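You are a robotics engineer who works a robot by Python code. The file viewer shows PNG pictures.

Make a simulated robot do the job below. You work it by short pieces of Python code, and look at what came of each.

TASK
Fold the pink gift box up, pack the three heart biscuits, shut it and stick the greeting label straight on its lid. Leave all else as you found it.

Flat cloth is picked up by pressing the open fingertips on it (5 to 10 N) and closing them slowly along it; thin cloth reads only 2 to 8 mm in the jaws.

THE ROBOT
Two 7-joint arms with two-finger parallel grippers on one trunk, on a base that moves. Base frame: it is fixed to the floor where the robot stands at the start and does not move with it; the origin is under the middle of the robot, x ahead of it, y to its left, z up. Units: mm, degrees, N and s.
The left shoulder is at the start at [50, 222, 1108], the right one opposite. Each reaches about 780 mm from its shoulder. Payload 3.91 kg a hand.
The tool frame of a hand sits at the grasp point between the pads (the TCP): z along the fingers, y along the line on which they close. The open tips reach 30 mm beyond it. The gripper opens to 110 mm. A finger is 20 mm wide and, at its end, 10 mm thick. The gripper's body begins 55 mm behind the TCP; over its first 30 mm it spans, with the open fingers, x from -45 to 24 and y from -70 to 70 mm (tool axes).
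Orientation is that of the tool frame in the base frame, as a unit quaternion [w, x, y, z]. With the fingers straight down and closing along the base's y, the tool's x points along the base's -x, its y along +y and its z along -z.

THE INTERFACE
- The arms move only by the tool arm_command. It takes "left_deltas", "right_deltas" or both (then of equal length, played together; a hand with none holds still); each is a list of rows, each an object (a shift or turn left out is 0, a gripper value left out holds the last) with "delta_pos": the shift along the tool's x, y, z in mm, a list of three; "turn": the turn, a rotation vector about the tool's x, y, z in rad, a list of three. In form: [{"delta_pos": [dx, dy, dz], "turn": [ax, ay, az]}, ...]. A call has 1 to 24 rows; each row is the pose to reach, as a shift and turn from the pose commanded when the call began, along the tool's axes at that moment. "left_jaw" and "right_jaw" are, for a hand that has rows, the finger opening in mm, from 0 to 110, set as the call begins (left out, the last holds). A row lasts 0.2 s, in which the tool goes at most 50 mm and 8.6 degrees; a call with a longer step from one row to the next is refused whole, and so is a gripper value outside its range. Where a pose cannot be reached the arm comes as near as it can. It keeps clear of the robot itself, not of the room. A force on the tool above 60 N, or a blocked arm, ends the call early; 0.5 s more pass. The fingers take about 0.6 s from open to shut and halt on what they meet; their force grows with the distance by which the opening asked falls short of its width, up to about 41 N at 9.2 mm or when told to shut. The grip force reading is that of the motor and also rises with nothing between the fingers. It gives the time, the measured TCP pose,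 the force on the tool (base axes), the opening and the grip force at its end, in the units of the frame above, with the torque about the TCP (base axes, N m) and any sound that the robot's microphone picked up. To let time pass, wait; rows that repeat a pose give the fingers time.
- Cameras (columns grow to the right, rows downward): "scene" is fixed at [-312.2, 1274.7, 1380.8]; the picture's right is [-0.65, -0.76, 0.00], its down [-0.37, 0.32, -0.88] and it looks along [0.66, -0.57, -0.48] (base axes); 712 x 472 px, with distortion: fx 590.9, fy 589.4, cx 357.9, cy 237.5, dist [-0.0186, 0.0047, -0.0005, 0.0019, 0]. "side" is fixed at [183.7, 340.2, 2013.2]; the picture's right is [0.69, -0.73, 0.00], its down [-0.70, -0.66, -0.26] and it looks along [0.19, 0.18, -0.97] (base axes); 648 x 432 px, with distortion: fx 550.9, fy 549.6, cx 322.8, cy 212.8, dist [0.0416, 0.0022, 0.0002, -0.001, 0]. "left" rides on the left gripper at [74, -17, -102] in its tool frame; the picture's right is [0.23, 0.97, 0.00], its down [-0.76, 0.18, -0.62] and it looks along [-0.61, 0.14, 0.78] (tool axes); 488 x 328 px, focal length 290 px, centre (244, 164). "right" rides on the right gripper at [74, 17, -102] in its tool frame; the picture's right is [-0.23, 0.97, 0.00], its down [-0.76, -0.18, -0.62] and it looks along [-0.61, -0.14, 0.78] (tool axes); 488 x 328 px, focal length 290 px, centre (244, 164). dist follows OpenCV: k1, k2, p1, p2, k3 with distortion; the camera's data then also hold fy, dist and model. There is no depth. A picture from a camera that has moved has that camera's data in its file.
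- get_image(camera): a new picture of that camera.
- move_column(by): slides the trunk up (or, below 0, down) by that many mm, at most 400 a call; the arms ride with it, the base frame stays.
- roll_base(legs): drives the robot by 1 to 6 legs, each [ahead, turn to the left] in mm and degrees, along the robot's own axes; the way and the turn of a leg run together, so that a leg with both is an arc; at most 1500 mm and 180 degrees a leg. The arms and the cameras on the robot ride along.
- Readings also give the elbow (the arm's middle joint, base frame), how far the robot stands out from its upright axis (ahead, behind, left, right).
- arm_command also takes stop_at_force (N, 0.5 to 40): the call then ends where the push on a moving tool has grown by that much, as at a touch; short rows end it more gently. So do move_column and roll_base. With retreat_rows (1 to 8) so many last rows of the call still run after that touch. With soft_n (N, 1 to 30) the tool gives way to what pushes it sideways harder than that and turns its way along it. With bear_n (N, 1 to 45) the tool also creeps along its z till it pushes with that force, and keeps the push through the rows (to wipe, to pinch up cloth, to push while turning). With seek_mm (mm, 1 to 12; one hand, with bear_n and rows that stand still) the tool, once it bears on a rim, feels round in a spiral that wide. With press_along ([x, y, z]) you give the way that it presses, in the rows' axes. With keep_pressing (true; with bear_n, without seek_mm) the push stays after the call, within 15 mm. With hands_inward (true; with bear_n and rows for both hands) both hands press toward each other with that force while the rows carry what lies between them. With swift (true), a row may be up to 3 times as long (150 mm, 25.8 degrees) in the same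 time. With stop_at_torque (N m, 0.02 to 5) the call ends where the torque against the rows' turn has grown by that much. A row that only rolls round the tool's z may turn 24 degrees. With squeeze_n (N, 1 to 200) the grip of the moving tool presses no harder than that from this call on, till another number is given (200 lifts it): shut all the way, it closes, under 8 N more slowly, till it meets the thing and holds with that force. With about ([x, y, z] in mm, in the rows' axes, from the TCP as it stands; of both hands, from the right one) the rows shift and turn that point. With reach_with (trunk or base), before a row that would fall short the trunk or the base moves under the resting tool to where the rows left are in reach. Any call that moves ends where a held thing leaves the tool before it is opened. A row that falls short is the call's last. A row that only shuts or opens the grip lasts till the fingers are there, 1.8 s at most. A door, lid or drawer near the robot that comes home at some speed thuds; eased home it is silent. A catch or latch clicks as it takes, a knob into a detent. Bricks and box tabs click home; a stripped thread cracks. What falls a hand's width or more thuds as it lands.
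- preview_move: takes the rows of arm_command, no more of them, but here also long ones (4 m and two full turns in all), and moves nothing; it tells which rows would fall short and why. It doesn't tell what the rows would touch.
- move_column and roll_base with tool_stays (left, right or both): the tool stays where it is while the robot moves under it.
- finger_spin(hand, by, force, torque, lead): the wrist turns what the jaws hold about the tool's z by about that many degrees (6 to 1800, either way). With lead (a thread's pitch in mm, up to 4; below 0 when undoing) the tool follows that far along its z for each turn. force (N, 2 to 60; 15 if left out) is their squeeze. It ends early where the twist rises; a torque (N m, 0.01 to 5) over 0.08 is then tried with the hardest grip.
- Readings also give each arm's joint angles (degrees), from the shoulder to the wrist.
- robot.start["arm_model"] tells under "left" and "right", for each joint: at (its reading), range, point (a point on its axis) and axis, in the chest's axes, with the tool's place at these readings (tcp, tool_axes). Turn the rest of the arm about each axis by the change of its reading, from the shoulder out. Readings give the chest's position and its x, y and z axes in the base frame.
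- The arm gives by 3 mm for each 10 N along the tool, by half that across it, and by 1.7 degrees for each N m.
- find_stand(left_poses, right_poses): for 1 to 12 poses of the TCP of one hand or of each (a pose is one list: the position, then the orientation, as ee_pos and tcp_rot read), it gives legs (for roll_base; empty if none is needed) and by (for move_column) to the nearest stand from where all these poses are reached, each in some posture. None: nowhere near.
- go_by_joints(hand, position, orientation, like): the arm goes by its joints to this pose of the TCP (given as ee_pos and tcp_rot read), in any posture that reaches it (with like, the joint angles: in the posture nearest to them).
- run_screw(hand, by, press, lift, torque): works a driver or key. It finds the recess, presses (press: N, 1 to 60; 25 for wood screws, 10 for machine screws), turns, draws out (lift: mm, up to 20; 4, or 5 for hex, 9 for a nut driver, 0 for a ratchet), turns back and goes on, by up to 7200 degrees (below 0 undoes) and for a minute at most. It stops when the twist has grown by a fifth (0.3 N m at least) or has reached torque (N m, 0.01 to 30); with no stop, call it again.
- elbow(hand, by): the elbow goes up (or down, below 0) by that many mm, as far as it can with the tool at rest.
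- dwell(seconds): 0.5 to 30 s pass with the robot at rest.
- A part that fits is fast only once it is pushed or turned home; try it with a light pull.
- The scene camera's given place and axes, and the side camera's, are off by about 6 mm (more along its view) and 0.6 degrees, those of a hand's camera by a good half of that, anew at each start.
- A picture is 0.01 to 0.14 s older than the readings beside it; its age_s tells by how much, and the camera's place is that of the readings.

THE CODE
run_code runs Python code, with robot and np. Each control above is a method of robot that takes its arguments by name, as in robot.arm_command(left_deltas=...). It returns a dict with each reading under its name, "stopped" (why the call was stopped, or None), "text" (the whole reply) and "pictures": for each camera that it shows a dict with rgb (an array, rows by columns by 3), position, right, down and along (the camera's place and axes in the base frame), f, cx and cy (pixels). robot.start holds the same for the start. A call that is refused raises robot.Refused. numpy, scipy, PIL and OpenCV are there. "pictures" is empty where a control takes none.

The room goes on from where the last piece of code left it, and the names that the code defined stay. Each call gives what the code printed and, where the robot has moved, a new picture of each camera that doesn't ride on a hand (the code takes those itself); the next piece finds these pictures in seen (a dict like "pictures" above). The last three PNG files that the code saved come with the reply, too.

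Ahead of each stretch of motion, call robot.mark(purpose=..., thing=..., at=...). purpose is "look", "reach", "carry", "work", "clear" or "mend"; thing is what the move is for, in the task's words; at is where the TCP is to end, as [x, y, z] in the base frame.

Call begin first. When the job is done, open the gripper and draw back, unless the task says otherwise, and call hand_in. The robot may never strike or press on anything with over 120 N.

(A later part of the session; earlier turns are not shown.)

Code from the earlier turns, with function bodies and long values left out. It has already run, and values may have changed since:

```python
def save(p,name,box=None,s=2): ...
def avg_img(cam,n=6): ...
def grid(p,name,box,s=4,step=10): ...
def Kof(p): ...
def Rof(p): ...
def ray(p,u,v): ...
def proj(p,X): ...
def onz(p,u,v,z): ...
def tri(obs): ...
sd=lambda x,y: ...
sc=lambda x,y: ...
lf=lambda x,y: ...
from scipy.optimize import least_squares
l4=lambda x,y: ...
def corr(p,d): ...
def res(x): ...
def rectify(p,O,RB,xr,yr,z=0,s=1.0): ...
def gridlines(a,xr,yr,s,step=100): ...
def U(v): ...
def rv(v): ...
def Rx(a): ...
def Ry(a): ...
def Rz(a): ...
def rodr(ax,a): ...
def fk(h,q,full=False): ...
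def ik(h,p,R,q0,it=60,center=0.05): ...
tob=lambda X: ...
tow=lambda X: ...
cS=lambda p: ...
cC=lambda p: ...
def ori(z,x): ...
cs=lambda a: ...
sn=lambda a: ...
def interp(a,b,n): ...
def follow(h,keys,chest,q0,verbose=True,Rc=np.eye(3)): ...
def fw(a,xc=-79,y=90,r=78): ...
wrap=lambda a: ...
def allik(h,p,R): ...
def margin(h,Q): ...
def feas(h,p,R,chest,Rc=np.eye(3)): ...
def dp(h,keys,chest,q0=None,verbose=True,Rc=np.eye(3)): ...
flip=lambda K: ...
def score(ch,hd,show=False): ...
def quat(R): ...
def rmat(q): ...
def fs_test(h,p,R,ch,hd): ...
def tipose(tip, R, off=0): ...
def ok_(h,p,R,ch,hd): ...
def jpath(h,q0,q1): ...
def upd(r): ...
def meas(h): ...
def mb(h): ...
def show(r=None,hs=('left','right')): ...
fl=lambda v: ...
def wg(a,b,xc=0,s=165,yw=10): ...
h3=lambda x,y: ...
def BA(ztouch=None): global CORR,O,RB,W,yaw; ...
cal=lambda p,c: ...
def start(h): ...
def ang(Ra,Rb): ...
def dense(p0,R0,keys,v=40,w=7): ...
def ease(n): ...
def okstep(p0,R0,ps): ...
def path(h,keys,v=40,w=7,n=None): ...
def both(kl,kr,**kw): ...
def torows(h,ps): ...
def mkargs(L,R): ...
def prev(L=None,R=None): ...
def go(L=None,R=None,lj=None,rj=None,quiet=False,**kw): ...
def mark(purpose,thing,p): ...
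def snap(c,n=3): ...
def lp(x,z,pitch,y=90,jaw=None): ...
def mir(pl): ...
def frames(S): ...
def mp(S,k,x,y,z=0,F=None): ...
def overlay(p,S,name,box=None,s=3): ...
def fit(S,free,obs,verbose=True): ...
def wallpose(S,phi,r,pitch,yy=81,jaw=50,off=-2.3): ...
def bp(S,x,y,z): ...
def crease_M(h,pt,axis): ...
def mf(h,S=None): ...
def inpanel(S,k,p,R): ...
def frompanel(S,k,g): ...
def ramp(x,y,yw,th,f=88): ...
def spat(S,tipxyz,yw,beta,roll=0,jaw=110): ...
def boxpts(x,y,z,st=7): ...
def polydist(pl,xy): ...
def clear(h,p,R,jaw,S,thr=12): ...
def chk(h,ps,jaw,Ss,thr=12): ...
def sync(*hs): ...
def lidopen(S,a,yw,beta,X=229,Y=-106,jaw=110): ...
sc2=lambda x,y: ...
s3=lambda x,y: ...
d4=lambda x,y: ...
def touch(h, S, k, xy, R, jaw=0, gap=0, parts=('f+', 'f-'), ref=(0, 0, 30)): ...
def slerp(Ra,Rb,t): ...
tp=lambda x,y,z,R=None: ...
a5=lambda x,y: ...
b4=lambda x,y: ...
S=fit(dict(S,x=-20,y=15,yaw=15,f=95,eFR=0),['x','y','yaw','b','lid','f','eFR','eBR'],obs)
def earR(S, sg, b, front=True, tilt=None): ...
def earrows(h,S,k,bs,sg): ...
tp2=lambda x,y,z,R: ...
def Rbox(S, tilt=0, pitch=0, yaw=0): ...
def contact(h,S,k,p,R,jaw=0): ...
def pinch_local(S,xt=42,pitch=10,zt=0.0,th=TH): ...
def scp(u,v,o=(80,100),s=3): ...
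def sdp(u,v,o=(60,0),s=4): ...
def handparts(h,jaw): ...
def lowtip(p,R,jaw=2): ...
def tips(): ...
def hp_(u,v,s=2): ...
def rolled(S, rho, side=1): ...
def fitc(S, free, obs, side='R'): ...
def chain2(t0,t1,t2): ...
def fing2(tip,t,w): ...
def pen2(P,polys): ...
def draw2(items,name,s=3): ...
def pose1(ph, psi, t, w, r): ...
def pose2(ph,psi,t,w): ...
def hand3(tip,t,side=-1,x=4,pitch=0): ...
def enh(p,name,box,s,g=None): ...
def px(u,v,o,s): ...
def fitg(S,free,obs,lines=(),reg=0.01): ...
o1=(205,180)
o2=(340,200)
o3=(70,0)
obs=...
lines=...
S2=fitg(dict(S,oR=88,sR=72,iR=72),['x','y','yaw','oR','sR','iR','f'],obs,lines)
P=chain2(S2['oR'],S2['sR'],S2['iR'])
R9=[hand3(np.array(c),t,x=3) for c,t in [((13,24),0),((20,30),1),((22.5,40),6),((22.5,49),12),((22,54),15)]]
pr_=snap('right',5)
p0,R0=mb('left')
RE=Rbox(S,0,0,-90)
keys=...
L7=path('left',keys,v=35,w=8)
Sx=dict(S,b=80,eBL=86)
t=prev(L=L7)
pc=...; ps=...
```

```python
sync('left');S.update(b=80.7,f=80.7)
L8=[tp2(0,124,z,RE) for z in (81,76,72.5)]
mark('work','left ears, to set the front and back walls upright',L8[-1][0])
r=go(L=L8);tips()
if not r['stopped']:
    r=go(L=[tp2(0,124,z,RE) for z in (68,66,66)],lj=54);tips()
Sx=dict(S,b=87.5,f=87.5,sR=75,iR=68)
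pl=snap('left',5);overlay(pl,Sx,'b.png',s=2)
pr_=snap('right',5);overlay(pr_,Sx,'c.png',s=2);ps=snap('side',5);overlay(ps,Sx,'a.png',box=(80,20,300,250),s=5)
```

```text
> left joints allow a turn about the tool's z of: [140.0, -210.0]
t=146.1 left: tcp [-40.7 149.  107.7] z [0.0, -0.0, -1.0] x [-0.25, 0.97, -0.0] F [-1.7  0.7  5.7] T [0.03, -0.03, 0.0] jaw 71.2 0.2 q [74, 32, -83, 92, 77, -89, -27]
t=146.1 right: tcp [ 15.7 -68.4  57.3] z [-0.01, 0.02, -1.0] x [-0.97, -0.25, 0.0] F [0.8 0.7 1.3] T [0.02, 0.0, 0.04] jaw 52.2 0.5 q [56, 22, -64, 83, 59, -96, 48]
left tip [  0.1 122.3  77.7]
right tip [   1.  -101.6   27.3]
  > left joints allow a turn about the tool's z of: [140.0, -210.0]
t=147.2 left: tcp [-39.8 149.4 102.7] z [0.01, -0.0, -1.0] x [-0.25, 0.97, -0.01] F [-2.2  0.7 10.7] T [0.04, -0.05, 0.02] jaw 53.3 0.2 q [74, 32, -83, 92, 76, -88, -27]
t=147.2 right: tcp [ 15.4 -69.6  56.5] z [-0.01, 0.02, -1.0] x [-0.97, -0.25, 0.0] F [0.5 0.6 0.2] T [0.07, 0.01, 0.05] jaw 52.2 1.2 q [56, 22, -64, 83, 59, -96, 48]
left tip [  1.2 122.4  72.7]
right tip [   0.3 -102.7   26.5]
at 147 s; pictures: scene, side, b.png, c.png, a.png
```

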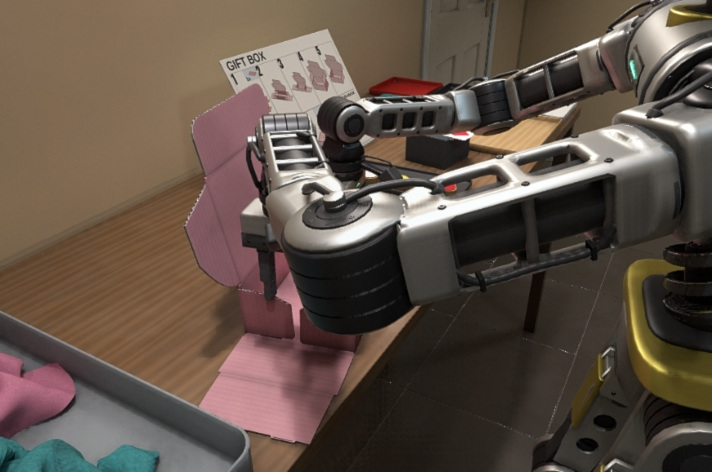

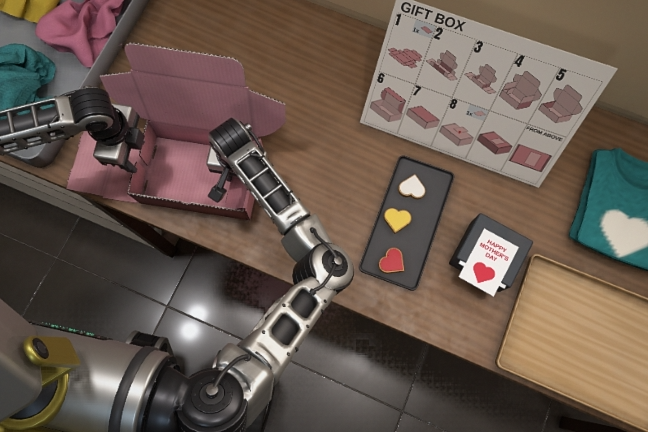

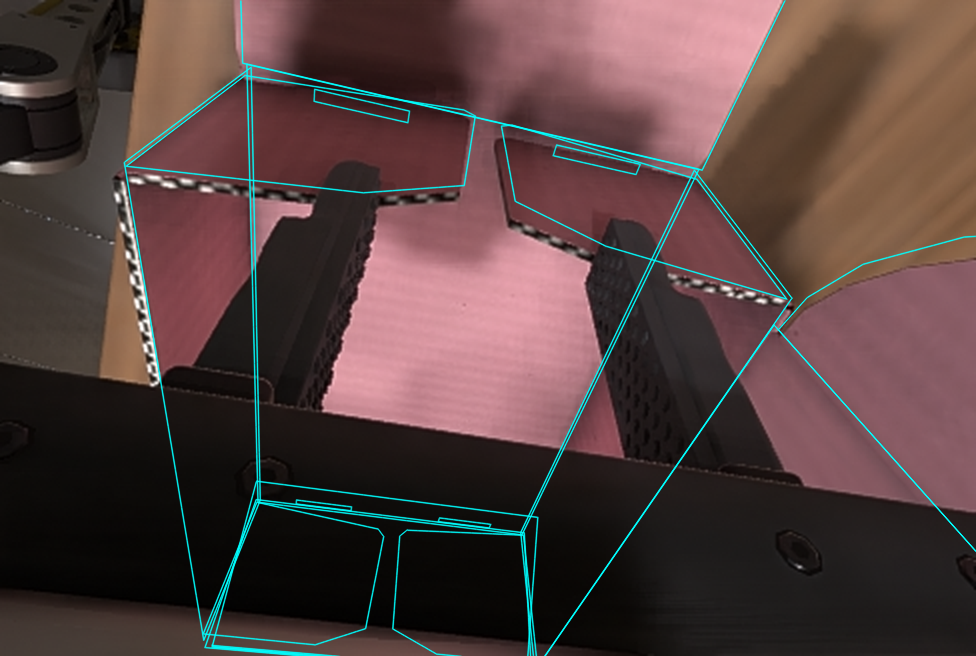

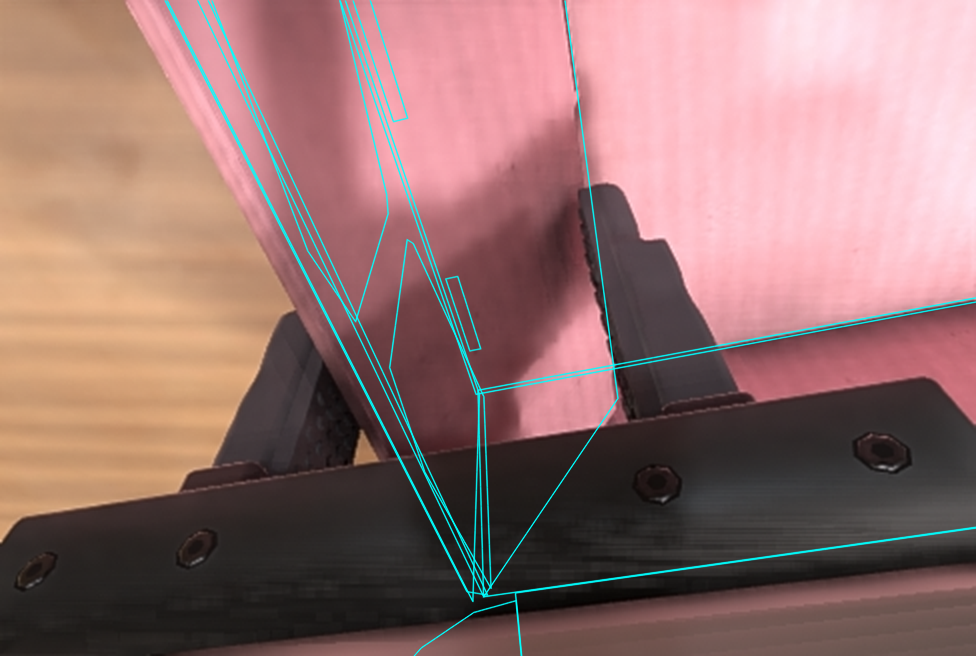

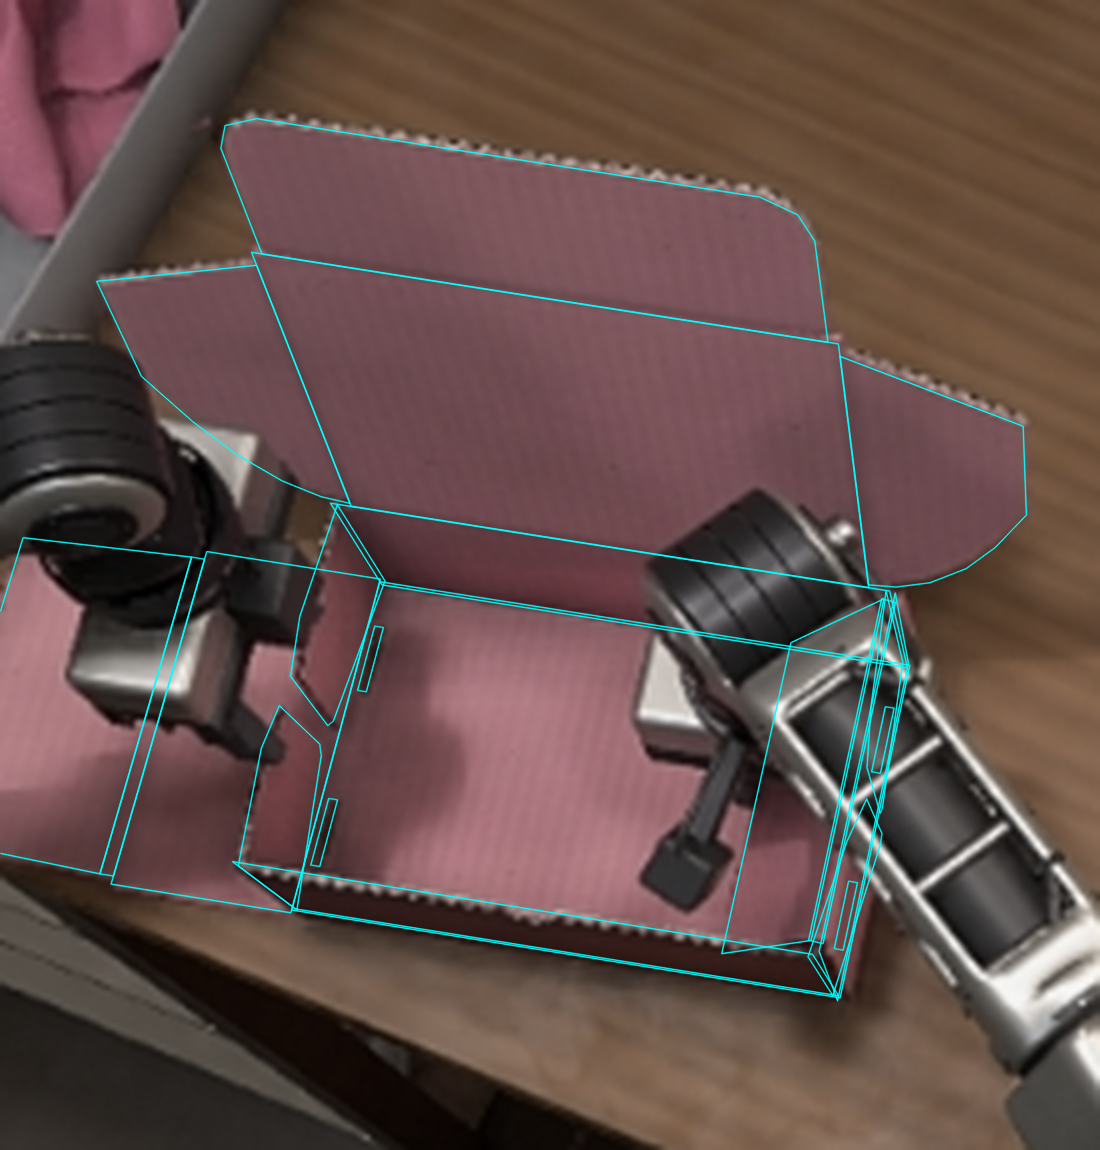

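```python
S.update(b=87,f=87);d=Rz(S['yaw'])@[0,-1.8,0];S['x']+=d[0];S['y']+=d[1]
sync('right')
R8=[hand3(np.array(c),0,x=0) for c in [(16,25),(10,23),(4,21),(3,21)]]
mark('work','right side wall of the gift box',R8[-1][0])
r=go(R=R8)
Sx=dict(S,oR=88,sR=80,iR=78)
pr_=snap('right',5);overlay(pr_,Sx,'b.png',s=2);tips()
ps=snap('side',5);overlay(ps,Sx,'a.png',box=(100,110,300,250),s=6)
```

```text
> right joints allow a turn about the tool's z of: [150.0, -220.0]
t=148.3 left: tcp [-39.8 149.5 102.7] z [0.01, -0.0, -1.0] x [-0.25, 0.97, -0.01] F [-1.9  0.3 10.9] T [0.01, -0.09, -0.03] jaw 53.3 0.0 q [74, 32, -83, 92, 76, -88, -27]
t=148.3 right: tcp [ 20.3 -84.8  52.5] z [-0.0, -0.0, -1.0] x [-0.97, -0.25, 0.0] F [-0.5  2.3 -0.5] T [0.05, 0.0, -0.01] jaw 51.8 1.6 q [56, 24, -64, 83, 58, -96, 46]
left tip [  1.3 124.3  72.7]
right tip [   1.3 -117.5   22.5]
at 148 s; pictures: scene, side, b.png, a.png
```

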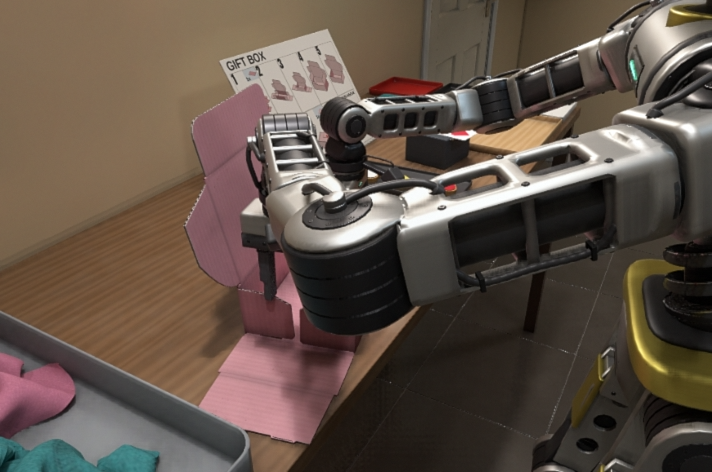

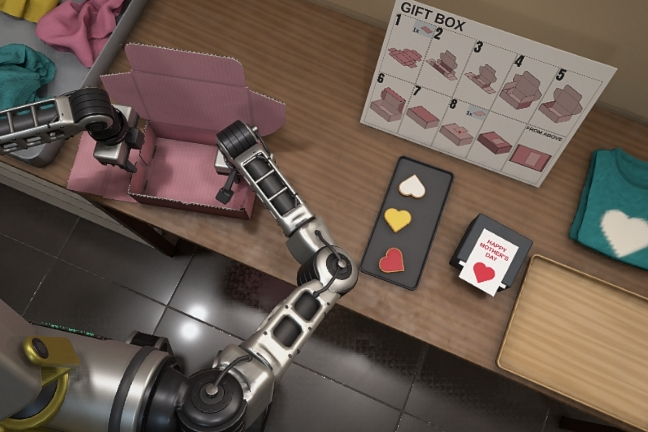

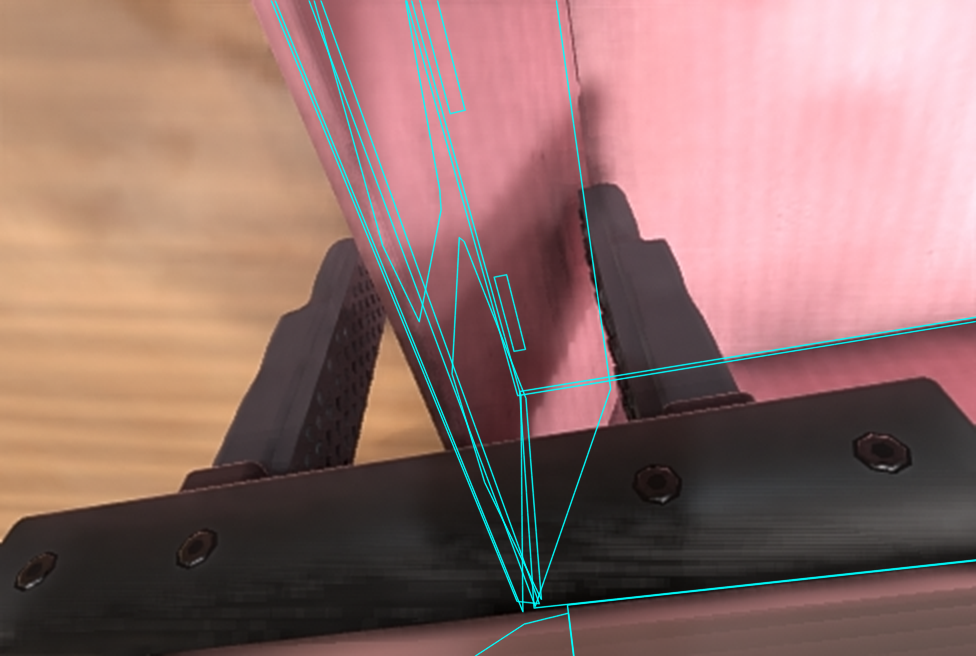

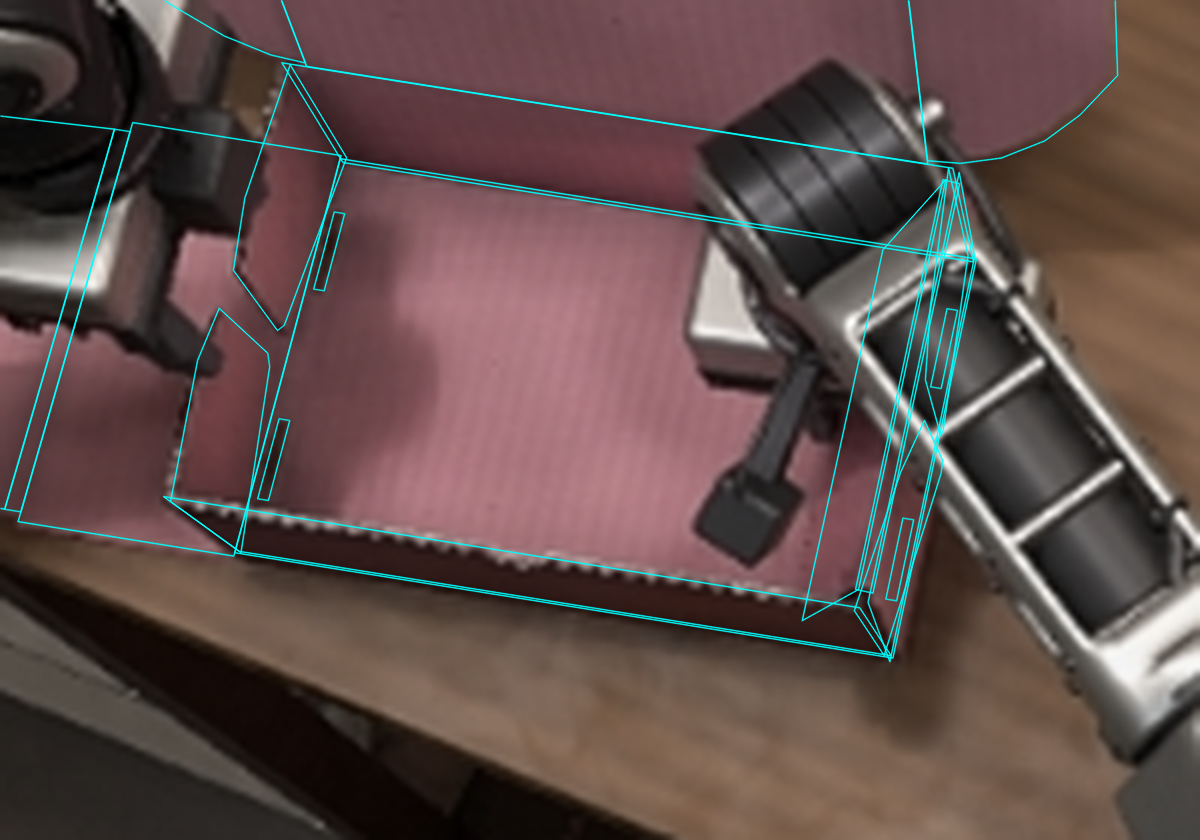

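```python
R10=[hand3(np.array(c),0,x=0) for c in [(2,18),(2,16),(2,15),(2,15),(2,15)]]
r=go(R=R10,rj=0,squeeze_n=14)
Sx=dict(S,oR=90,sR=90,iR=90)
pr_=snap('right',5);overlay(pr_,Sx,'b.png',s=2);tips();enh(pr_,'c.png',(150,0,350,220),5)
ps=snap('side',5);save(ps,'a.png',(100,110,300,250),6)
```

```text
> right joints allow a turn about the tool's z of: [170.0, -220.0]
t=149.7 left: tcp [-39.8 149.5 102.7] z [0.01, -0.0, -1.0] x [-0.25, 0.97, -0.01] F [-1.3 -0.5 10.6] T [-0.0, -0.09, -0.02] jaw 53.3 0.0 q [74, 32, -83, 92, 76, -88, -27]
t=149.7 right: tcp [ 21.2 -86.1  46. ] z [0.0, -0.0, -1.0] x [-0.97, -0.25, -0.0] F [-1.   0.7  0.9] T [0.06, 0.01, 0.01] jaw 32.0 0.7 q [56, 24, -64, 82, 58, -95, 46]
left tip [  1.3 124.3  72.7]
right tip [   2.1 -119.    16. ]
at 151 s; pictures: scene, side, b.png, c.png, a.png
```

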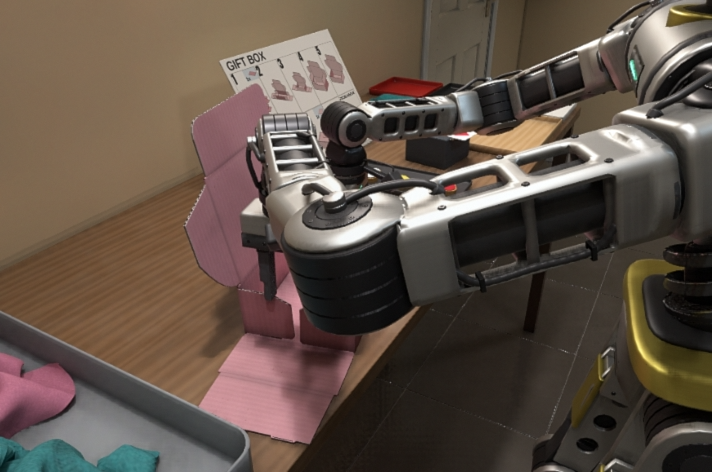

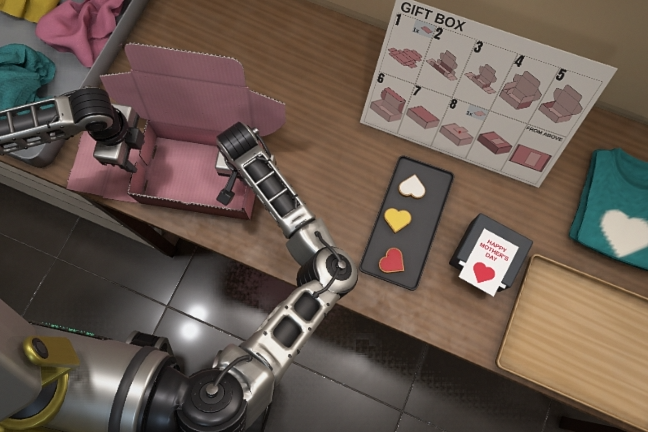

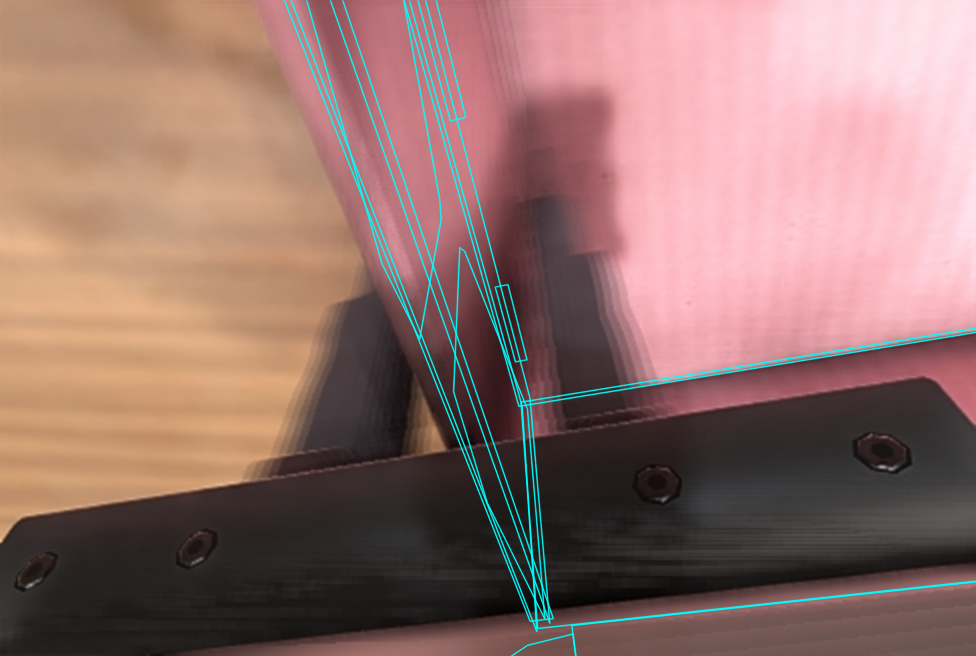

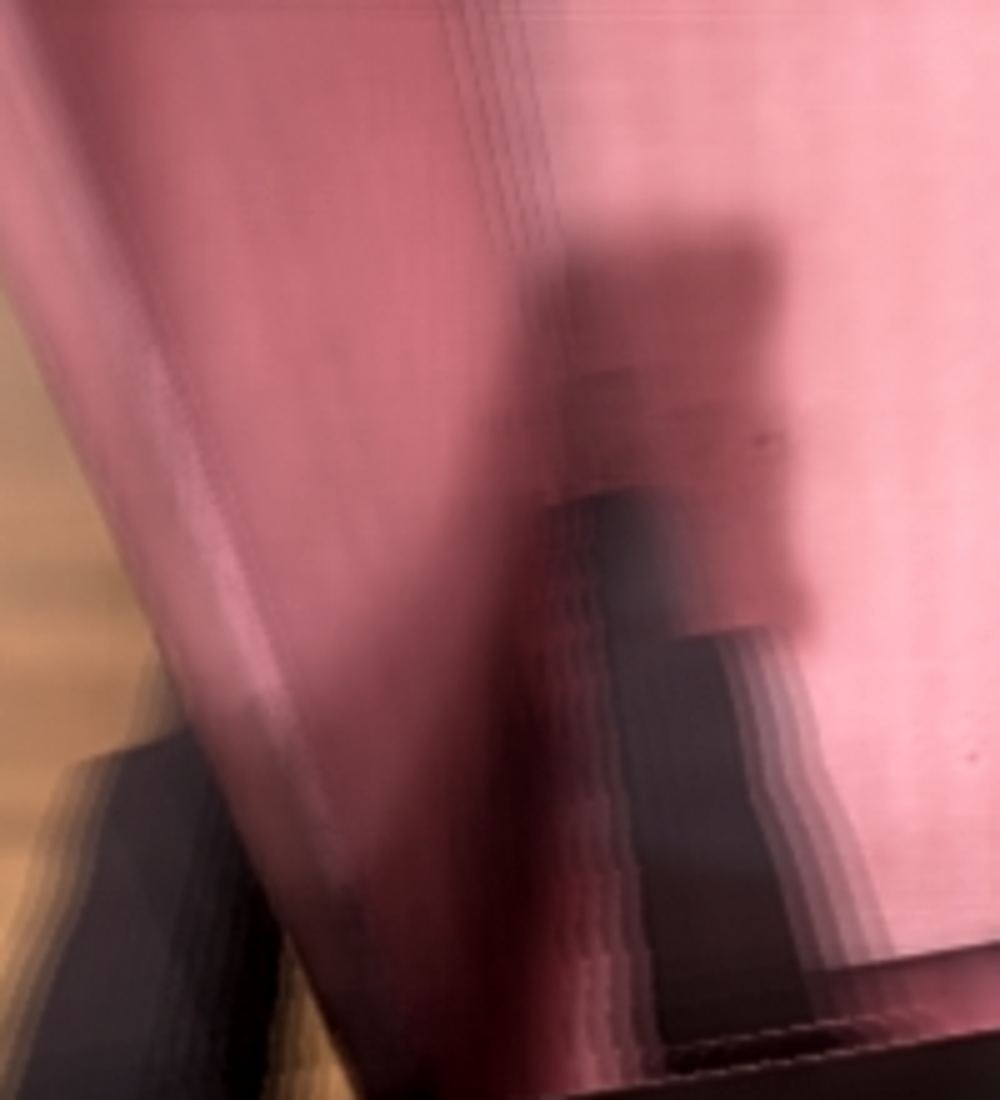

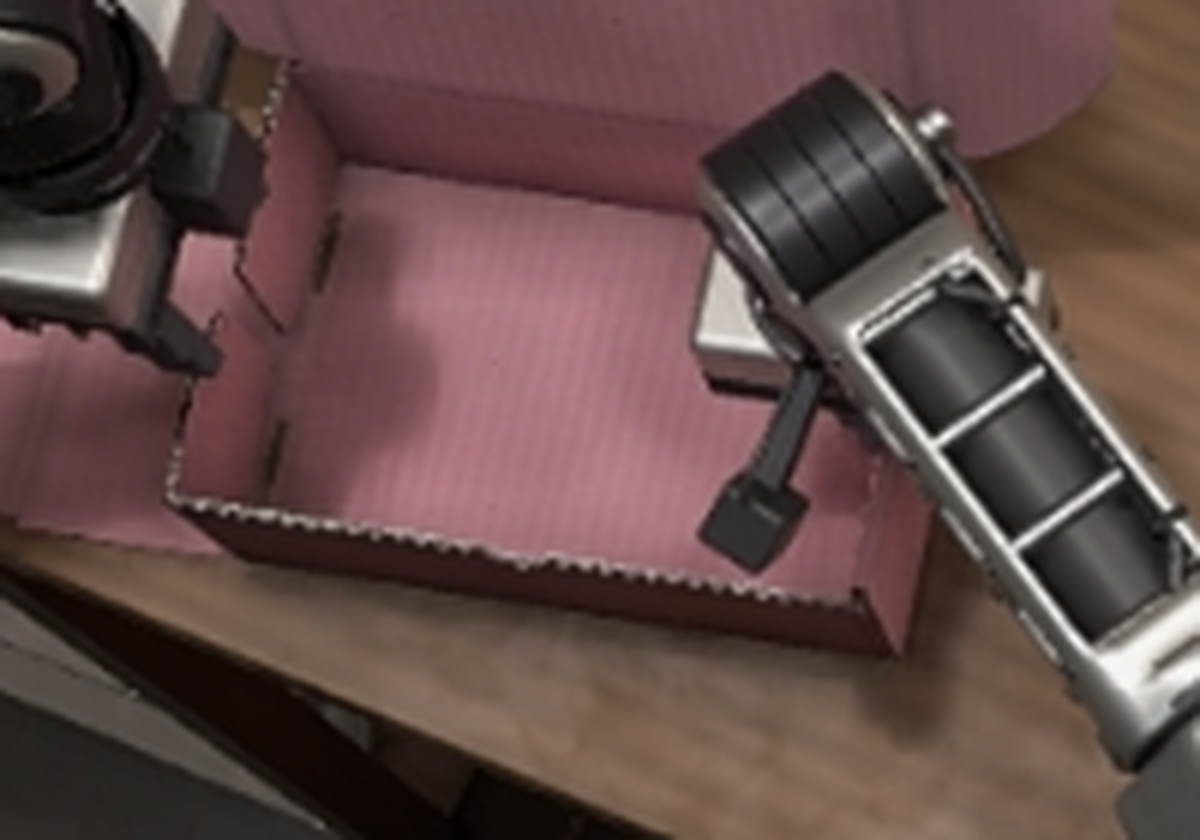

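```python
r=upd(robot.dwell(seconds=0.8));show(r)
pr_=snap('right',3);overlay(pr_,Sx,'b.png',s=2);tips();enh(pr_,'c.png',(150,0,350,220),5)
```

```text
t=151.7 left: tcp [-39.8 149.5 102.7] z [0.01, -0.0, -1.0] x [-0.25, 0.97, -0.01] F [-1.4  1.7 11.3] T [0.01, -0.09, -0.02] jaw 53.2 0.0 q [74, 32, -83, 92, 76, -88, -27]
t=151.7 right: tcp [ 20.7 -87.6  45.4] z [0.0, -0.0, -1.0] x [-0.97, -0.25, -0.0] F [ 0.4 -2.4 -0.2] T [-0.01, 0.06, 0.02] jaw 10.7 8.3 q [55, 24, -64, 82, 58, -95, 46]
left tip [  1.4 124.3  72.7]
right tip [   1.2 -120.4   15.4]
at 152 s; pictures: scene, side, b.png, c.png
```

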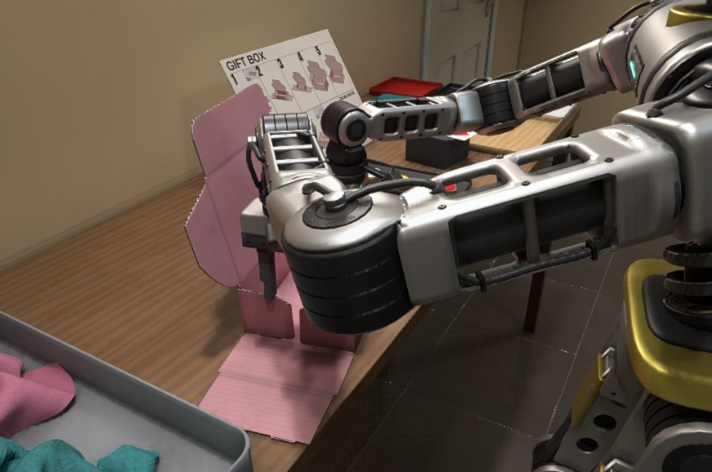

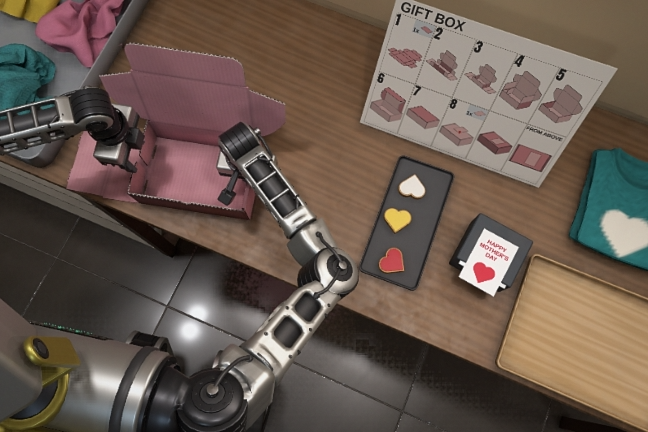

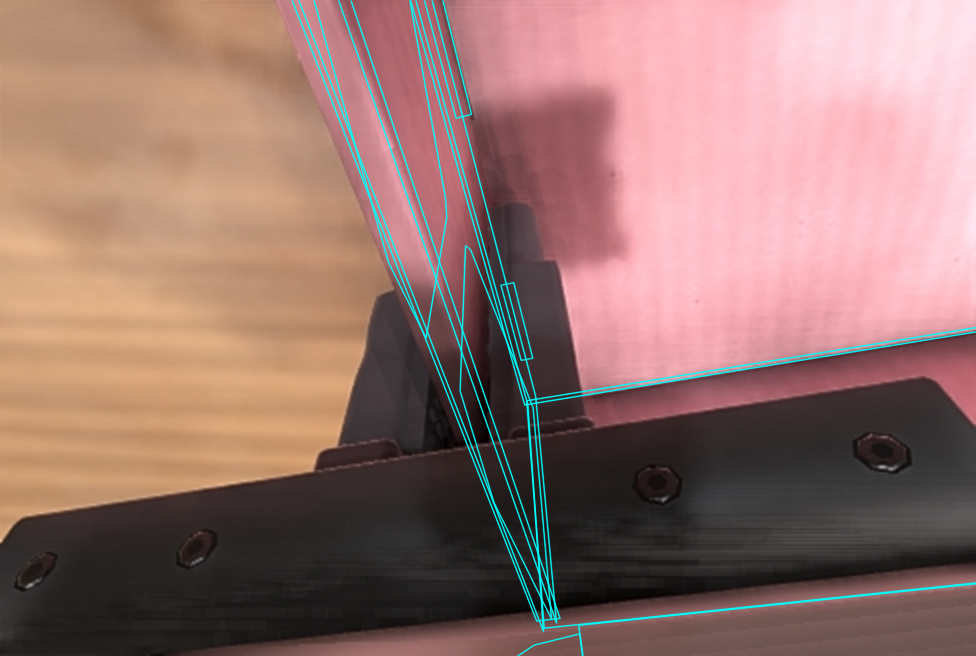

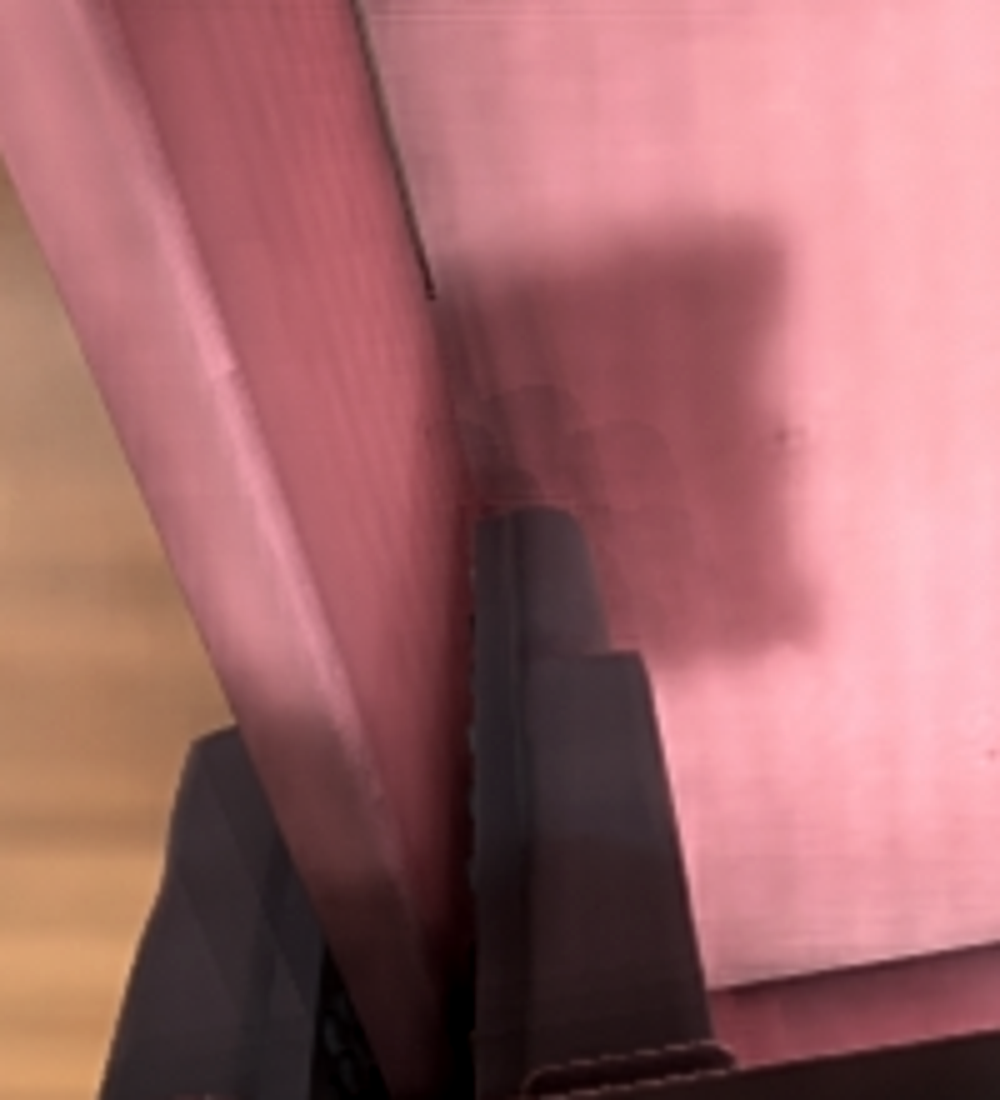

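```python
print(r['text'][-600:])
R10=[hand3(np.array(c),0,x=0) for c in [(1.5,14),(1.5,12),(1.5,10),(1.5,9),(1.5,9)]]
r=go(R=R10,rj=0,squeeze_n=25)
pr_=snap('right',3);tips();enh(pr_,'c.png',(150,0,350,220),5)
```

```text
6.0]
right_ee_pos: [368.3, 714.3, 898.5]
right_tcp_rot: [0.001, -0.292, 0.956, -0.001]
right_ft_force: [1.2, -2.1, -0.2]
right_mean force: [-0.68, -1.44, 0.76]
right_torque: [-0.03, 0.05, 0.02]
right_grip_width: 10.7
right_gripper_force: 8.3
right_joint angles: [55.4, 24.3, -64.1, 82.5, 57.6, -94.8, 46.1]
right_elbow: [302.8, 433.2, 1077.3]
trunk travel left (down, up): [-468.0, 14.0]
robot x, y, heading: [-109.8, 572.5, 30.3]
stands out: [531.0, 293.0, 426.0, 401.0]
chest position: [-111.6, 571.9, 1226.8]
chest axes: [[0.862, 0.5069, 0.0011], [-0.5069, 0.862, 0.0004], [-0.0008, -0.0009, 1.0]]
  > right joints allow a turn about the tool's z of: [170.0, -220.0]
t=153.4 left: tcp [-39.8 149.5 102.7] z [0.01, -0.0, -1.0] x [-0.25, 0.97, -0.01] F [-0.1 -0.2  9.6] T [-0.04, -0.04, -0.01] jaw 53.3 0.1 q [74, 32, -83, 92, 76, -88, -27]
t=153.4 right: tcp [ 19.8 -87.5  45.5] z [-0.0, -0.0, -1.0] x [-0.97, -0.25, 0.0] F [-2.7 -5.3 13. ] T [-0.09, 0.17, 0.09] jaw 8.5 27.8 q [55, 24, -64, 82, 58, -95, 46]
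left tip [  1.4 124.2  72.7]
right tip [   0.3 -120.1   15.5]
at 153 s; pictures: scene, side, c.png
```

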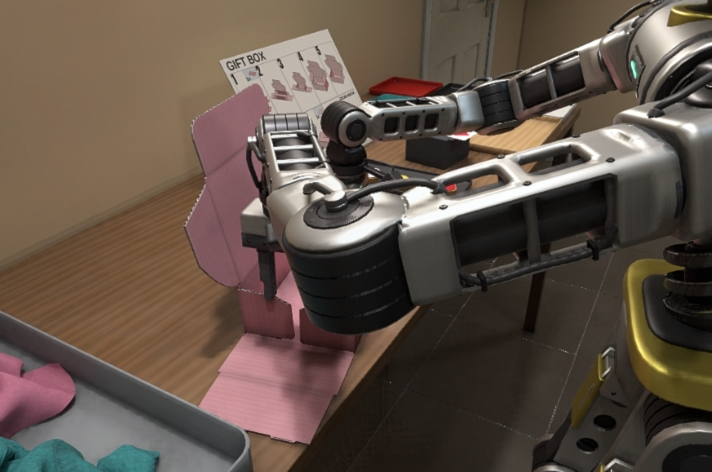

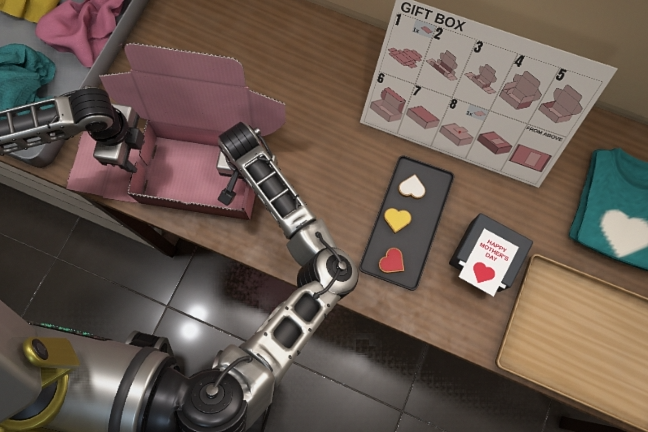

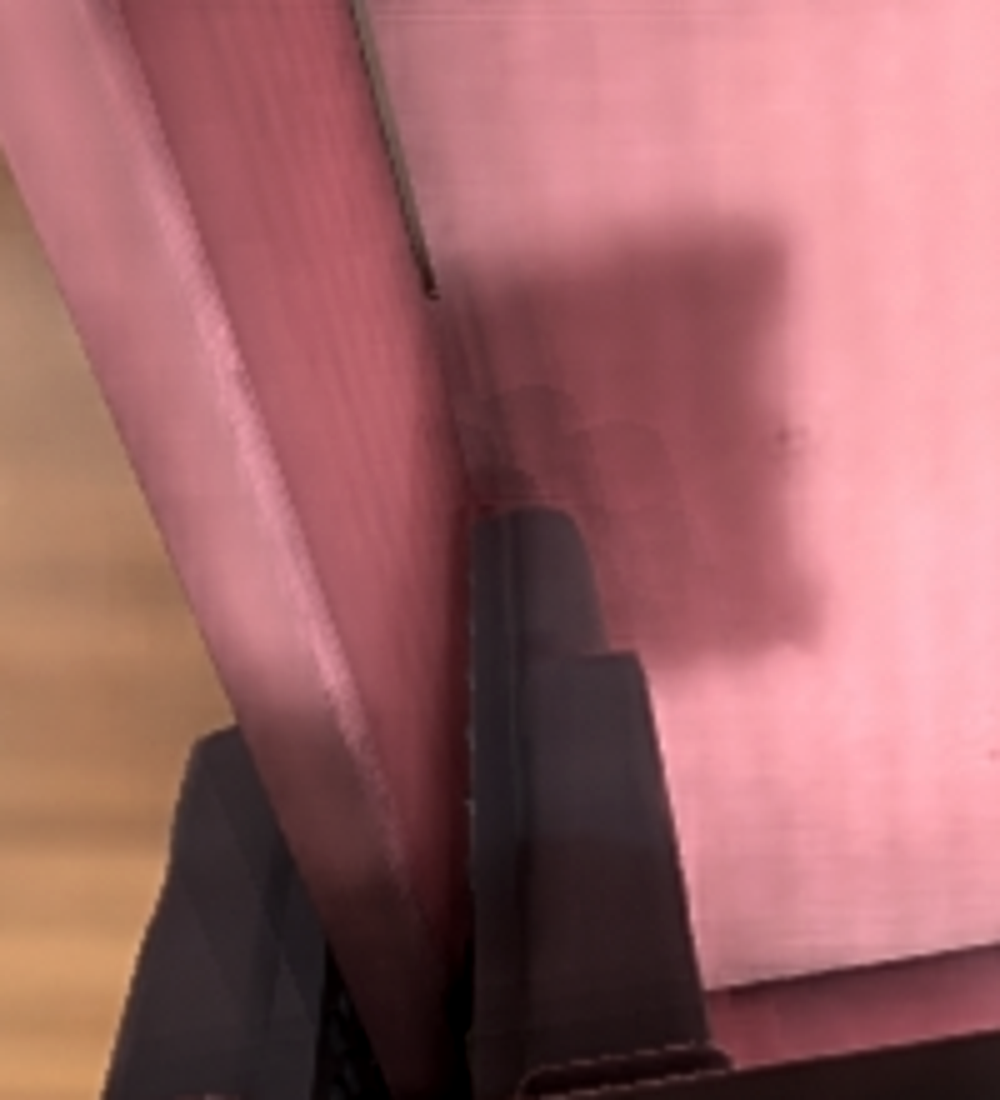

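```python
print(r['text'])
pr_=snap('right',8);enh(pr_,'c.png',(195,0,275,90),12)
g=robot.get_image(camera='right');print([k for k in g.keys()]);print(g['text'][:300])
```

```text
time: 153.4
left_ee_pos: [231.3, 917.1, 955.8]
left_tcp_rot: [0.006, 0.47, 0.883, 0.004]
left_ft_force: [0.0, -0.2, 9.6]
left_torque: [-0.02, -0.05, -0.01]
left_grip_width: 53.3
left_gripper_force: 0.1
left_joint angles: [73.7, 31.6, -83.0, 91.7, 75.8, -88.2, -27.1]
left_elbow: [-30.4, 1040.6, 1156.0]
right_ee_pos: [367.4, 714.1, 898.6]
right_tcp_rot: [0.0, -0.293, 0.956, -0.002]
right_ft_force: [-0.8, -5.9, 13.0]
right_torque: [-0.14, 0.13, 0.09]
right_grip_width: 8.5
right_gripper_force: 27.8
right_joint angles: [55.4, 24.2, -64.0, 82.1, 57.5, -94.7, 45.7]
right_elbow: [302.8, 433.2, 1077.3]
right joints allow a turn about the tool's z of: [170.0, -220.0]
trunk travel left (down, up): [-468.0, 14.0]
robot x, y, heading: [-109.9, 572.5, 30.3]
stands out: [531.0, 293.0, 425.0, 401.0]
chest position: [-110.0, 571.8, 1228.5]
chest axes: [[0.862, 0.5069, 0.0021], [-0.5069, 0.862, 0.0003], [-0.0016, -0.0014, 1.0]]
['stopped', 'text', 'taken', 'pictures']
taken
at 153 s; pictures: c.png
```

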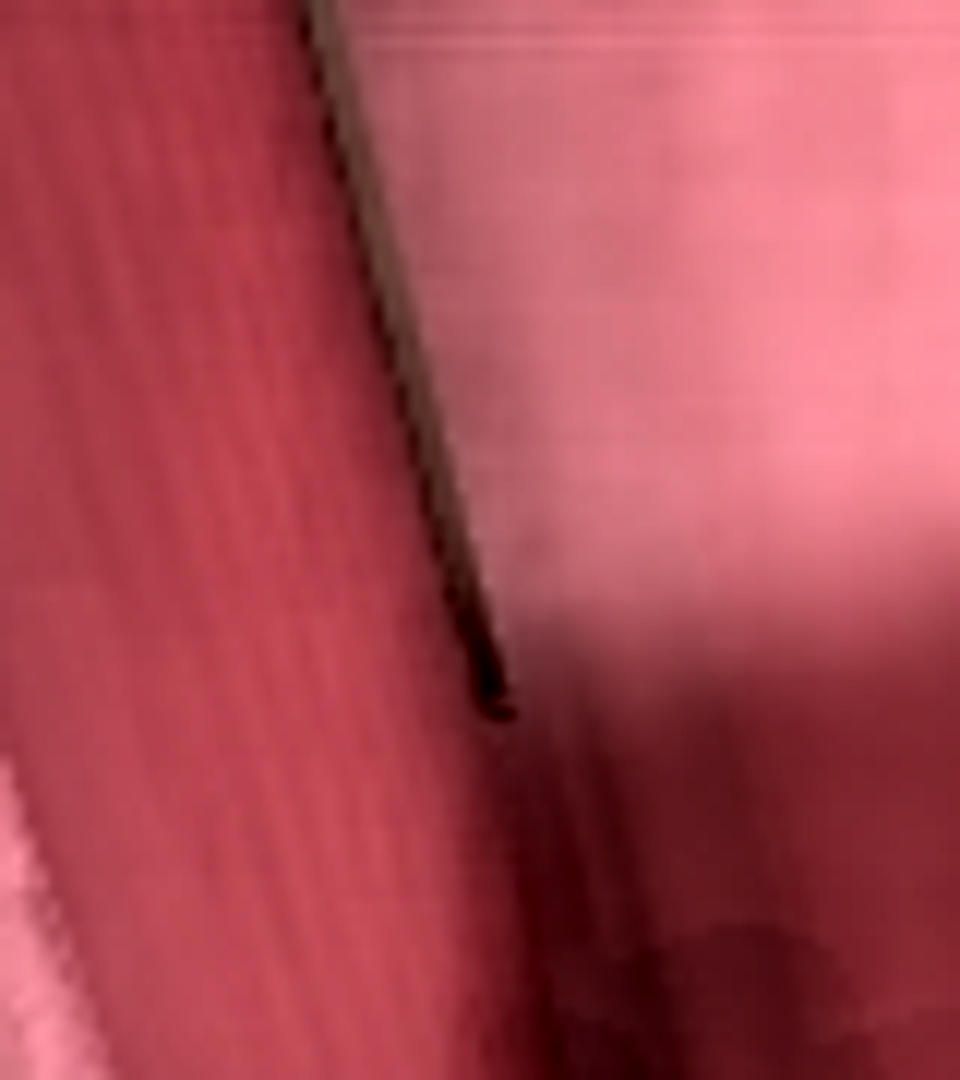

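```python
R11=[hand3(np.array((1.2,z)),0,x=0.3) for z in (6,3,0,-3,-5,-5)]
r=go(R=R11,rj=0,squeeze_n=12)
pr_=snap('right',4);tips();enh(pr_,'c.png',(150,0,350,220),5)
```

```text
> right joints allow a turn about the tool's z of: [170.0, -220.0]
t=155.1 left: tcp [-39.5 148.7 102.5] z [0.01, -0.0, -1.0] x [-0.25, 0.97, -0.01] F [-0.8  0.8  9.5] T [0.01, -0.06, -0.06] jaw 53.9 0.1 q [74, 32, -83, 92, 76, -88, -27]
t=155.1 right: tcp [ 23.9 -86.3  34.3] z [0.01, -0.0, -1.0] x [-0.97, -0.25, -0.01] F [-1.3 -1.3 15.1] T [-0.05, 0.02, 0.1] jaw 9.0 13.2 q [55, 24, -64, 81, 57, -93, 45]
left tip [  1.4 123.4  72.5]
right tip [   4.7 -119.8    4.3]
at 155 s; pictures: scene, side, c.png
```

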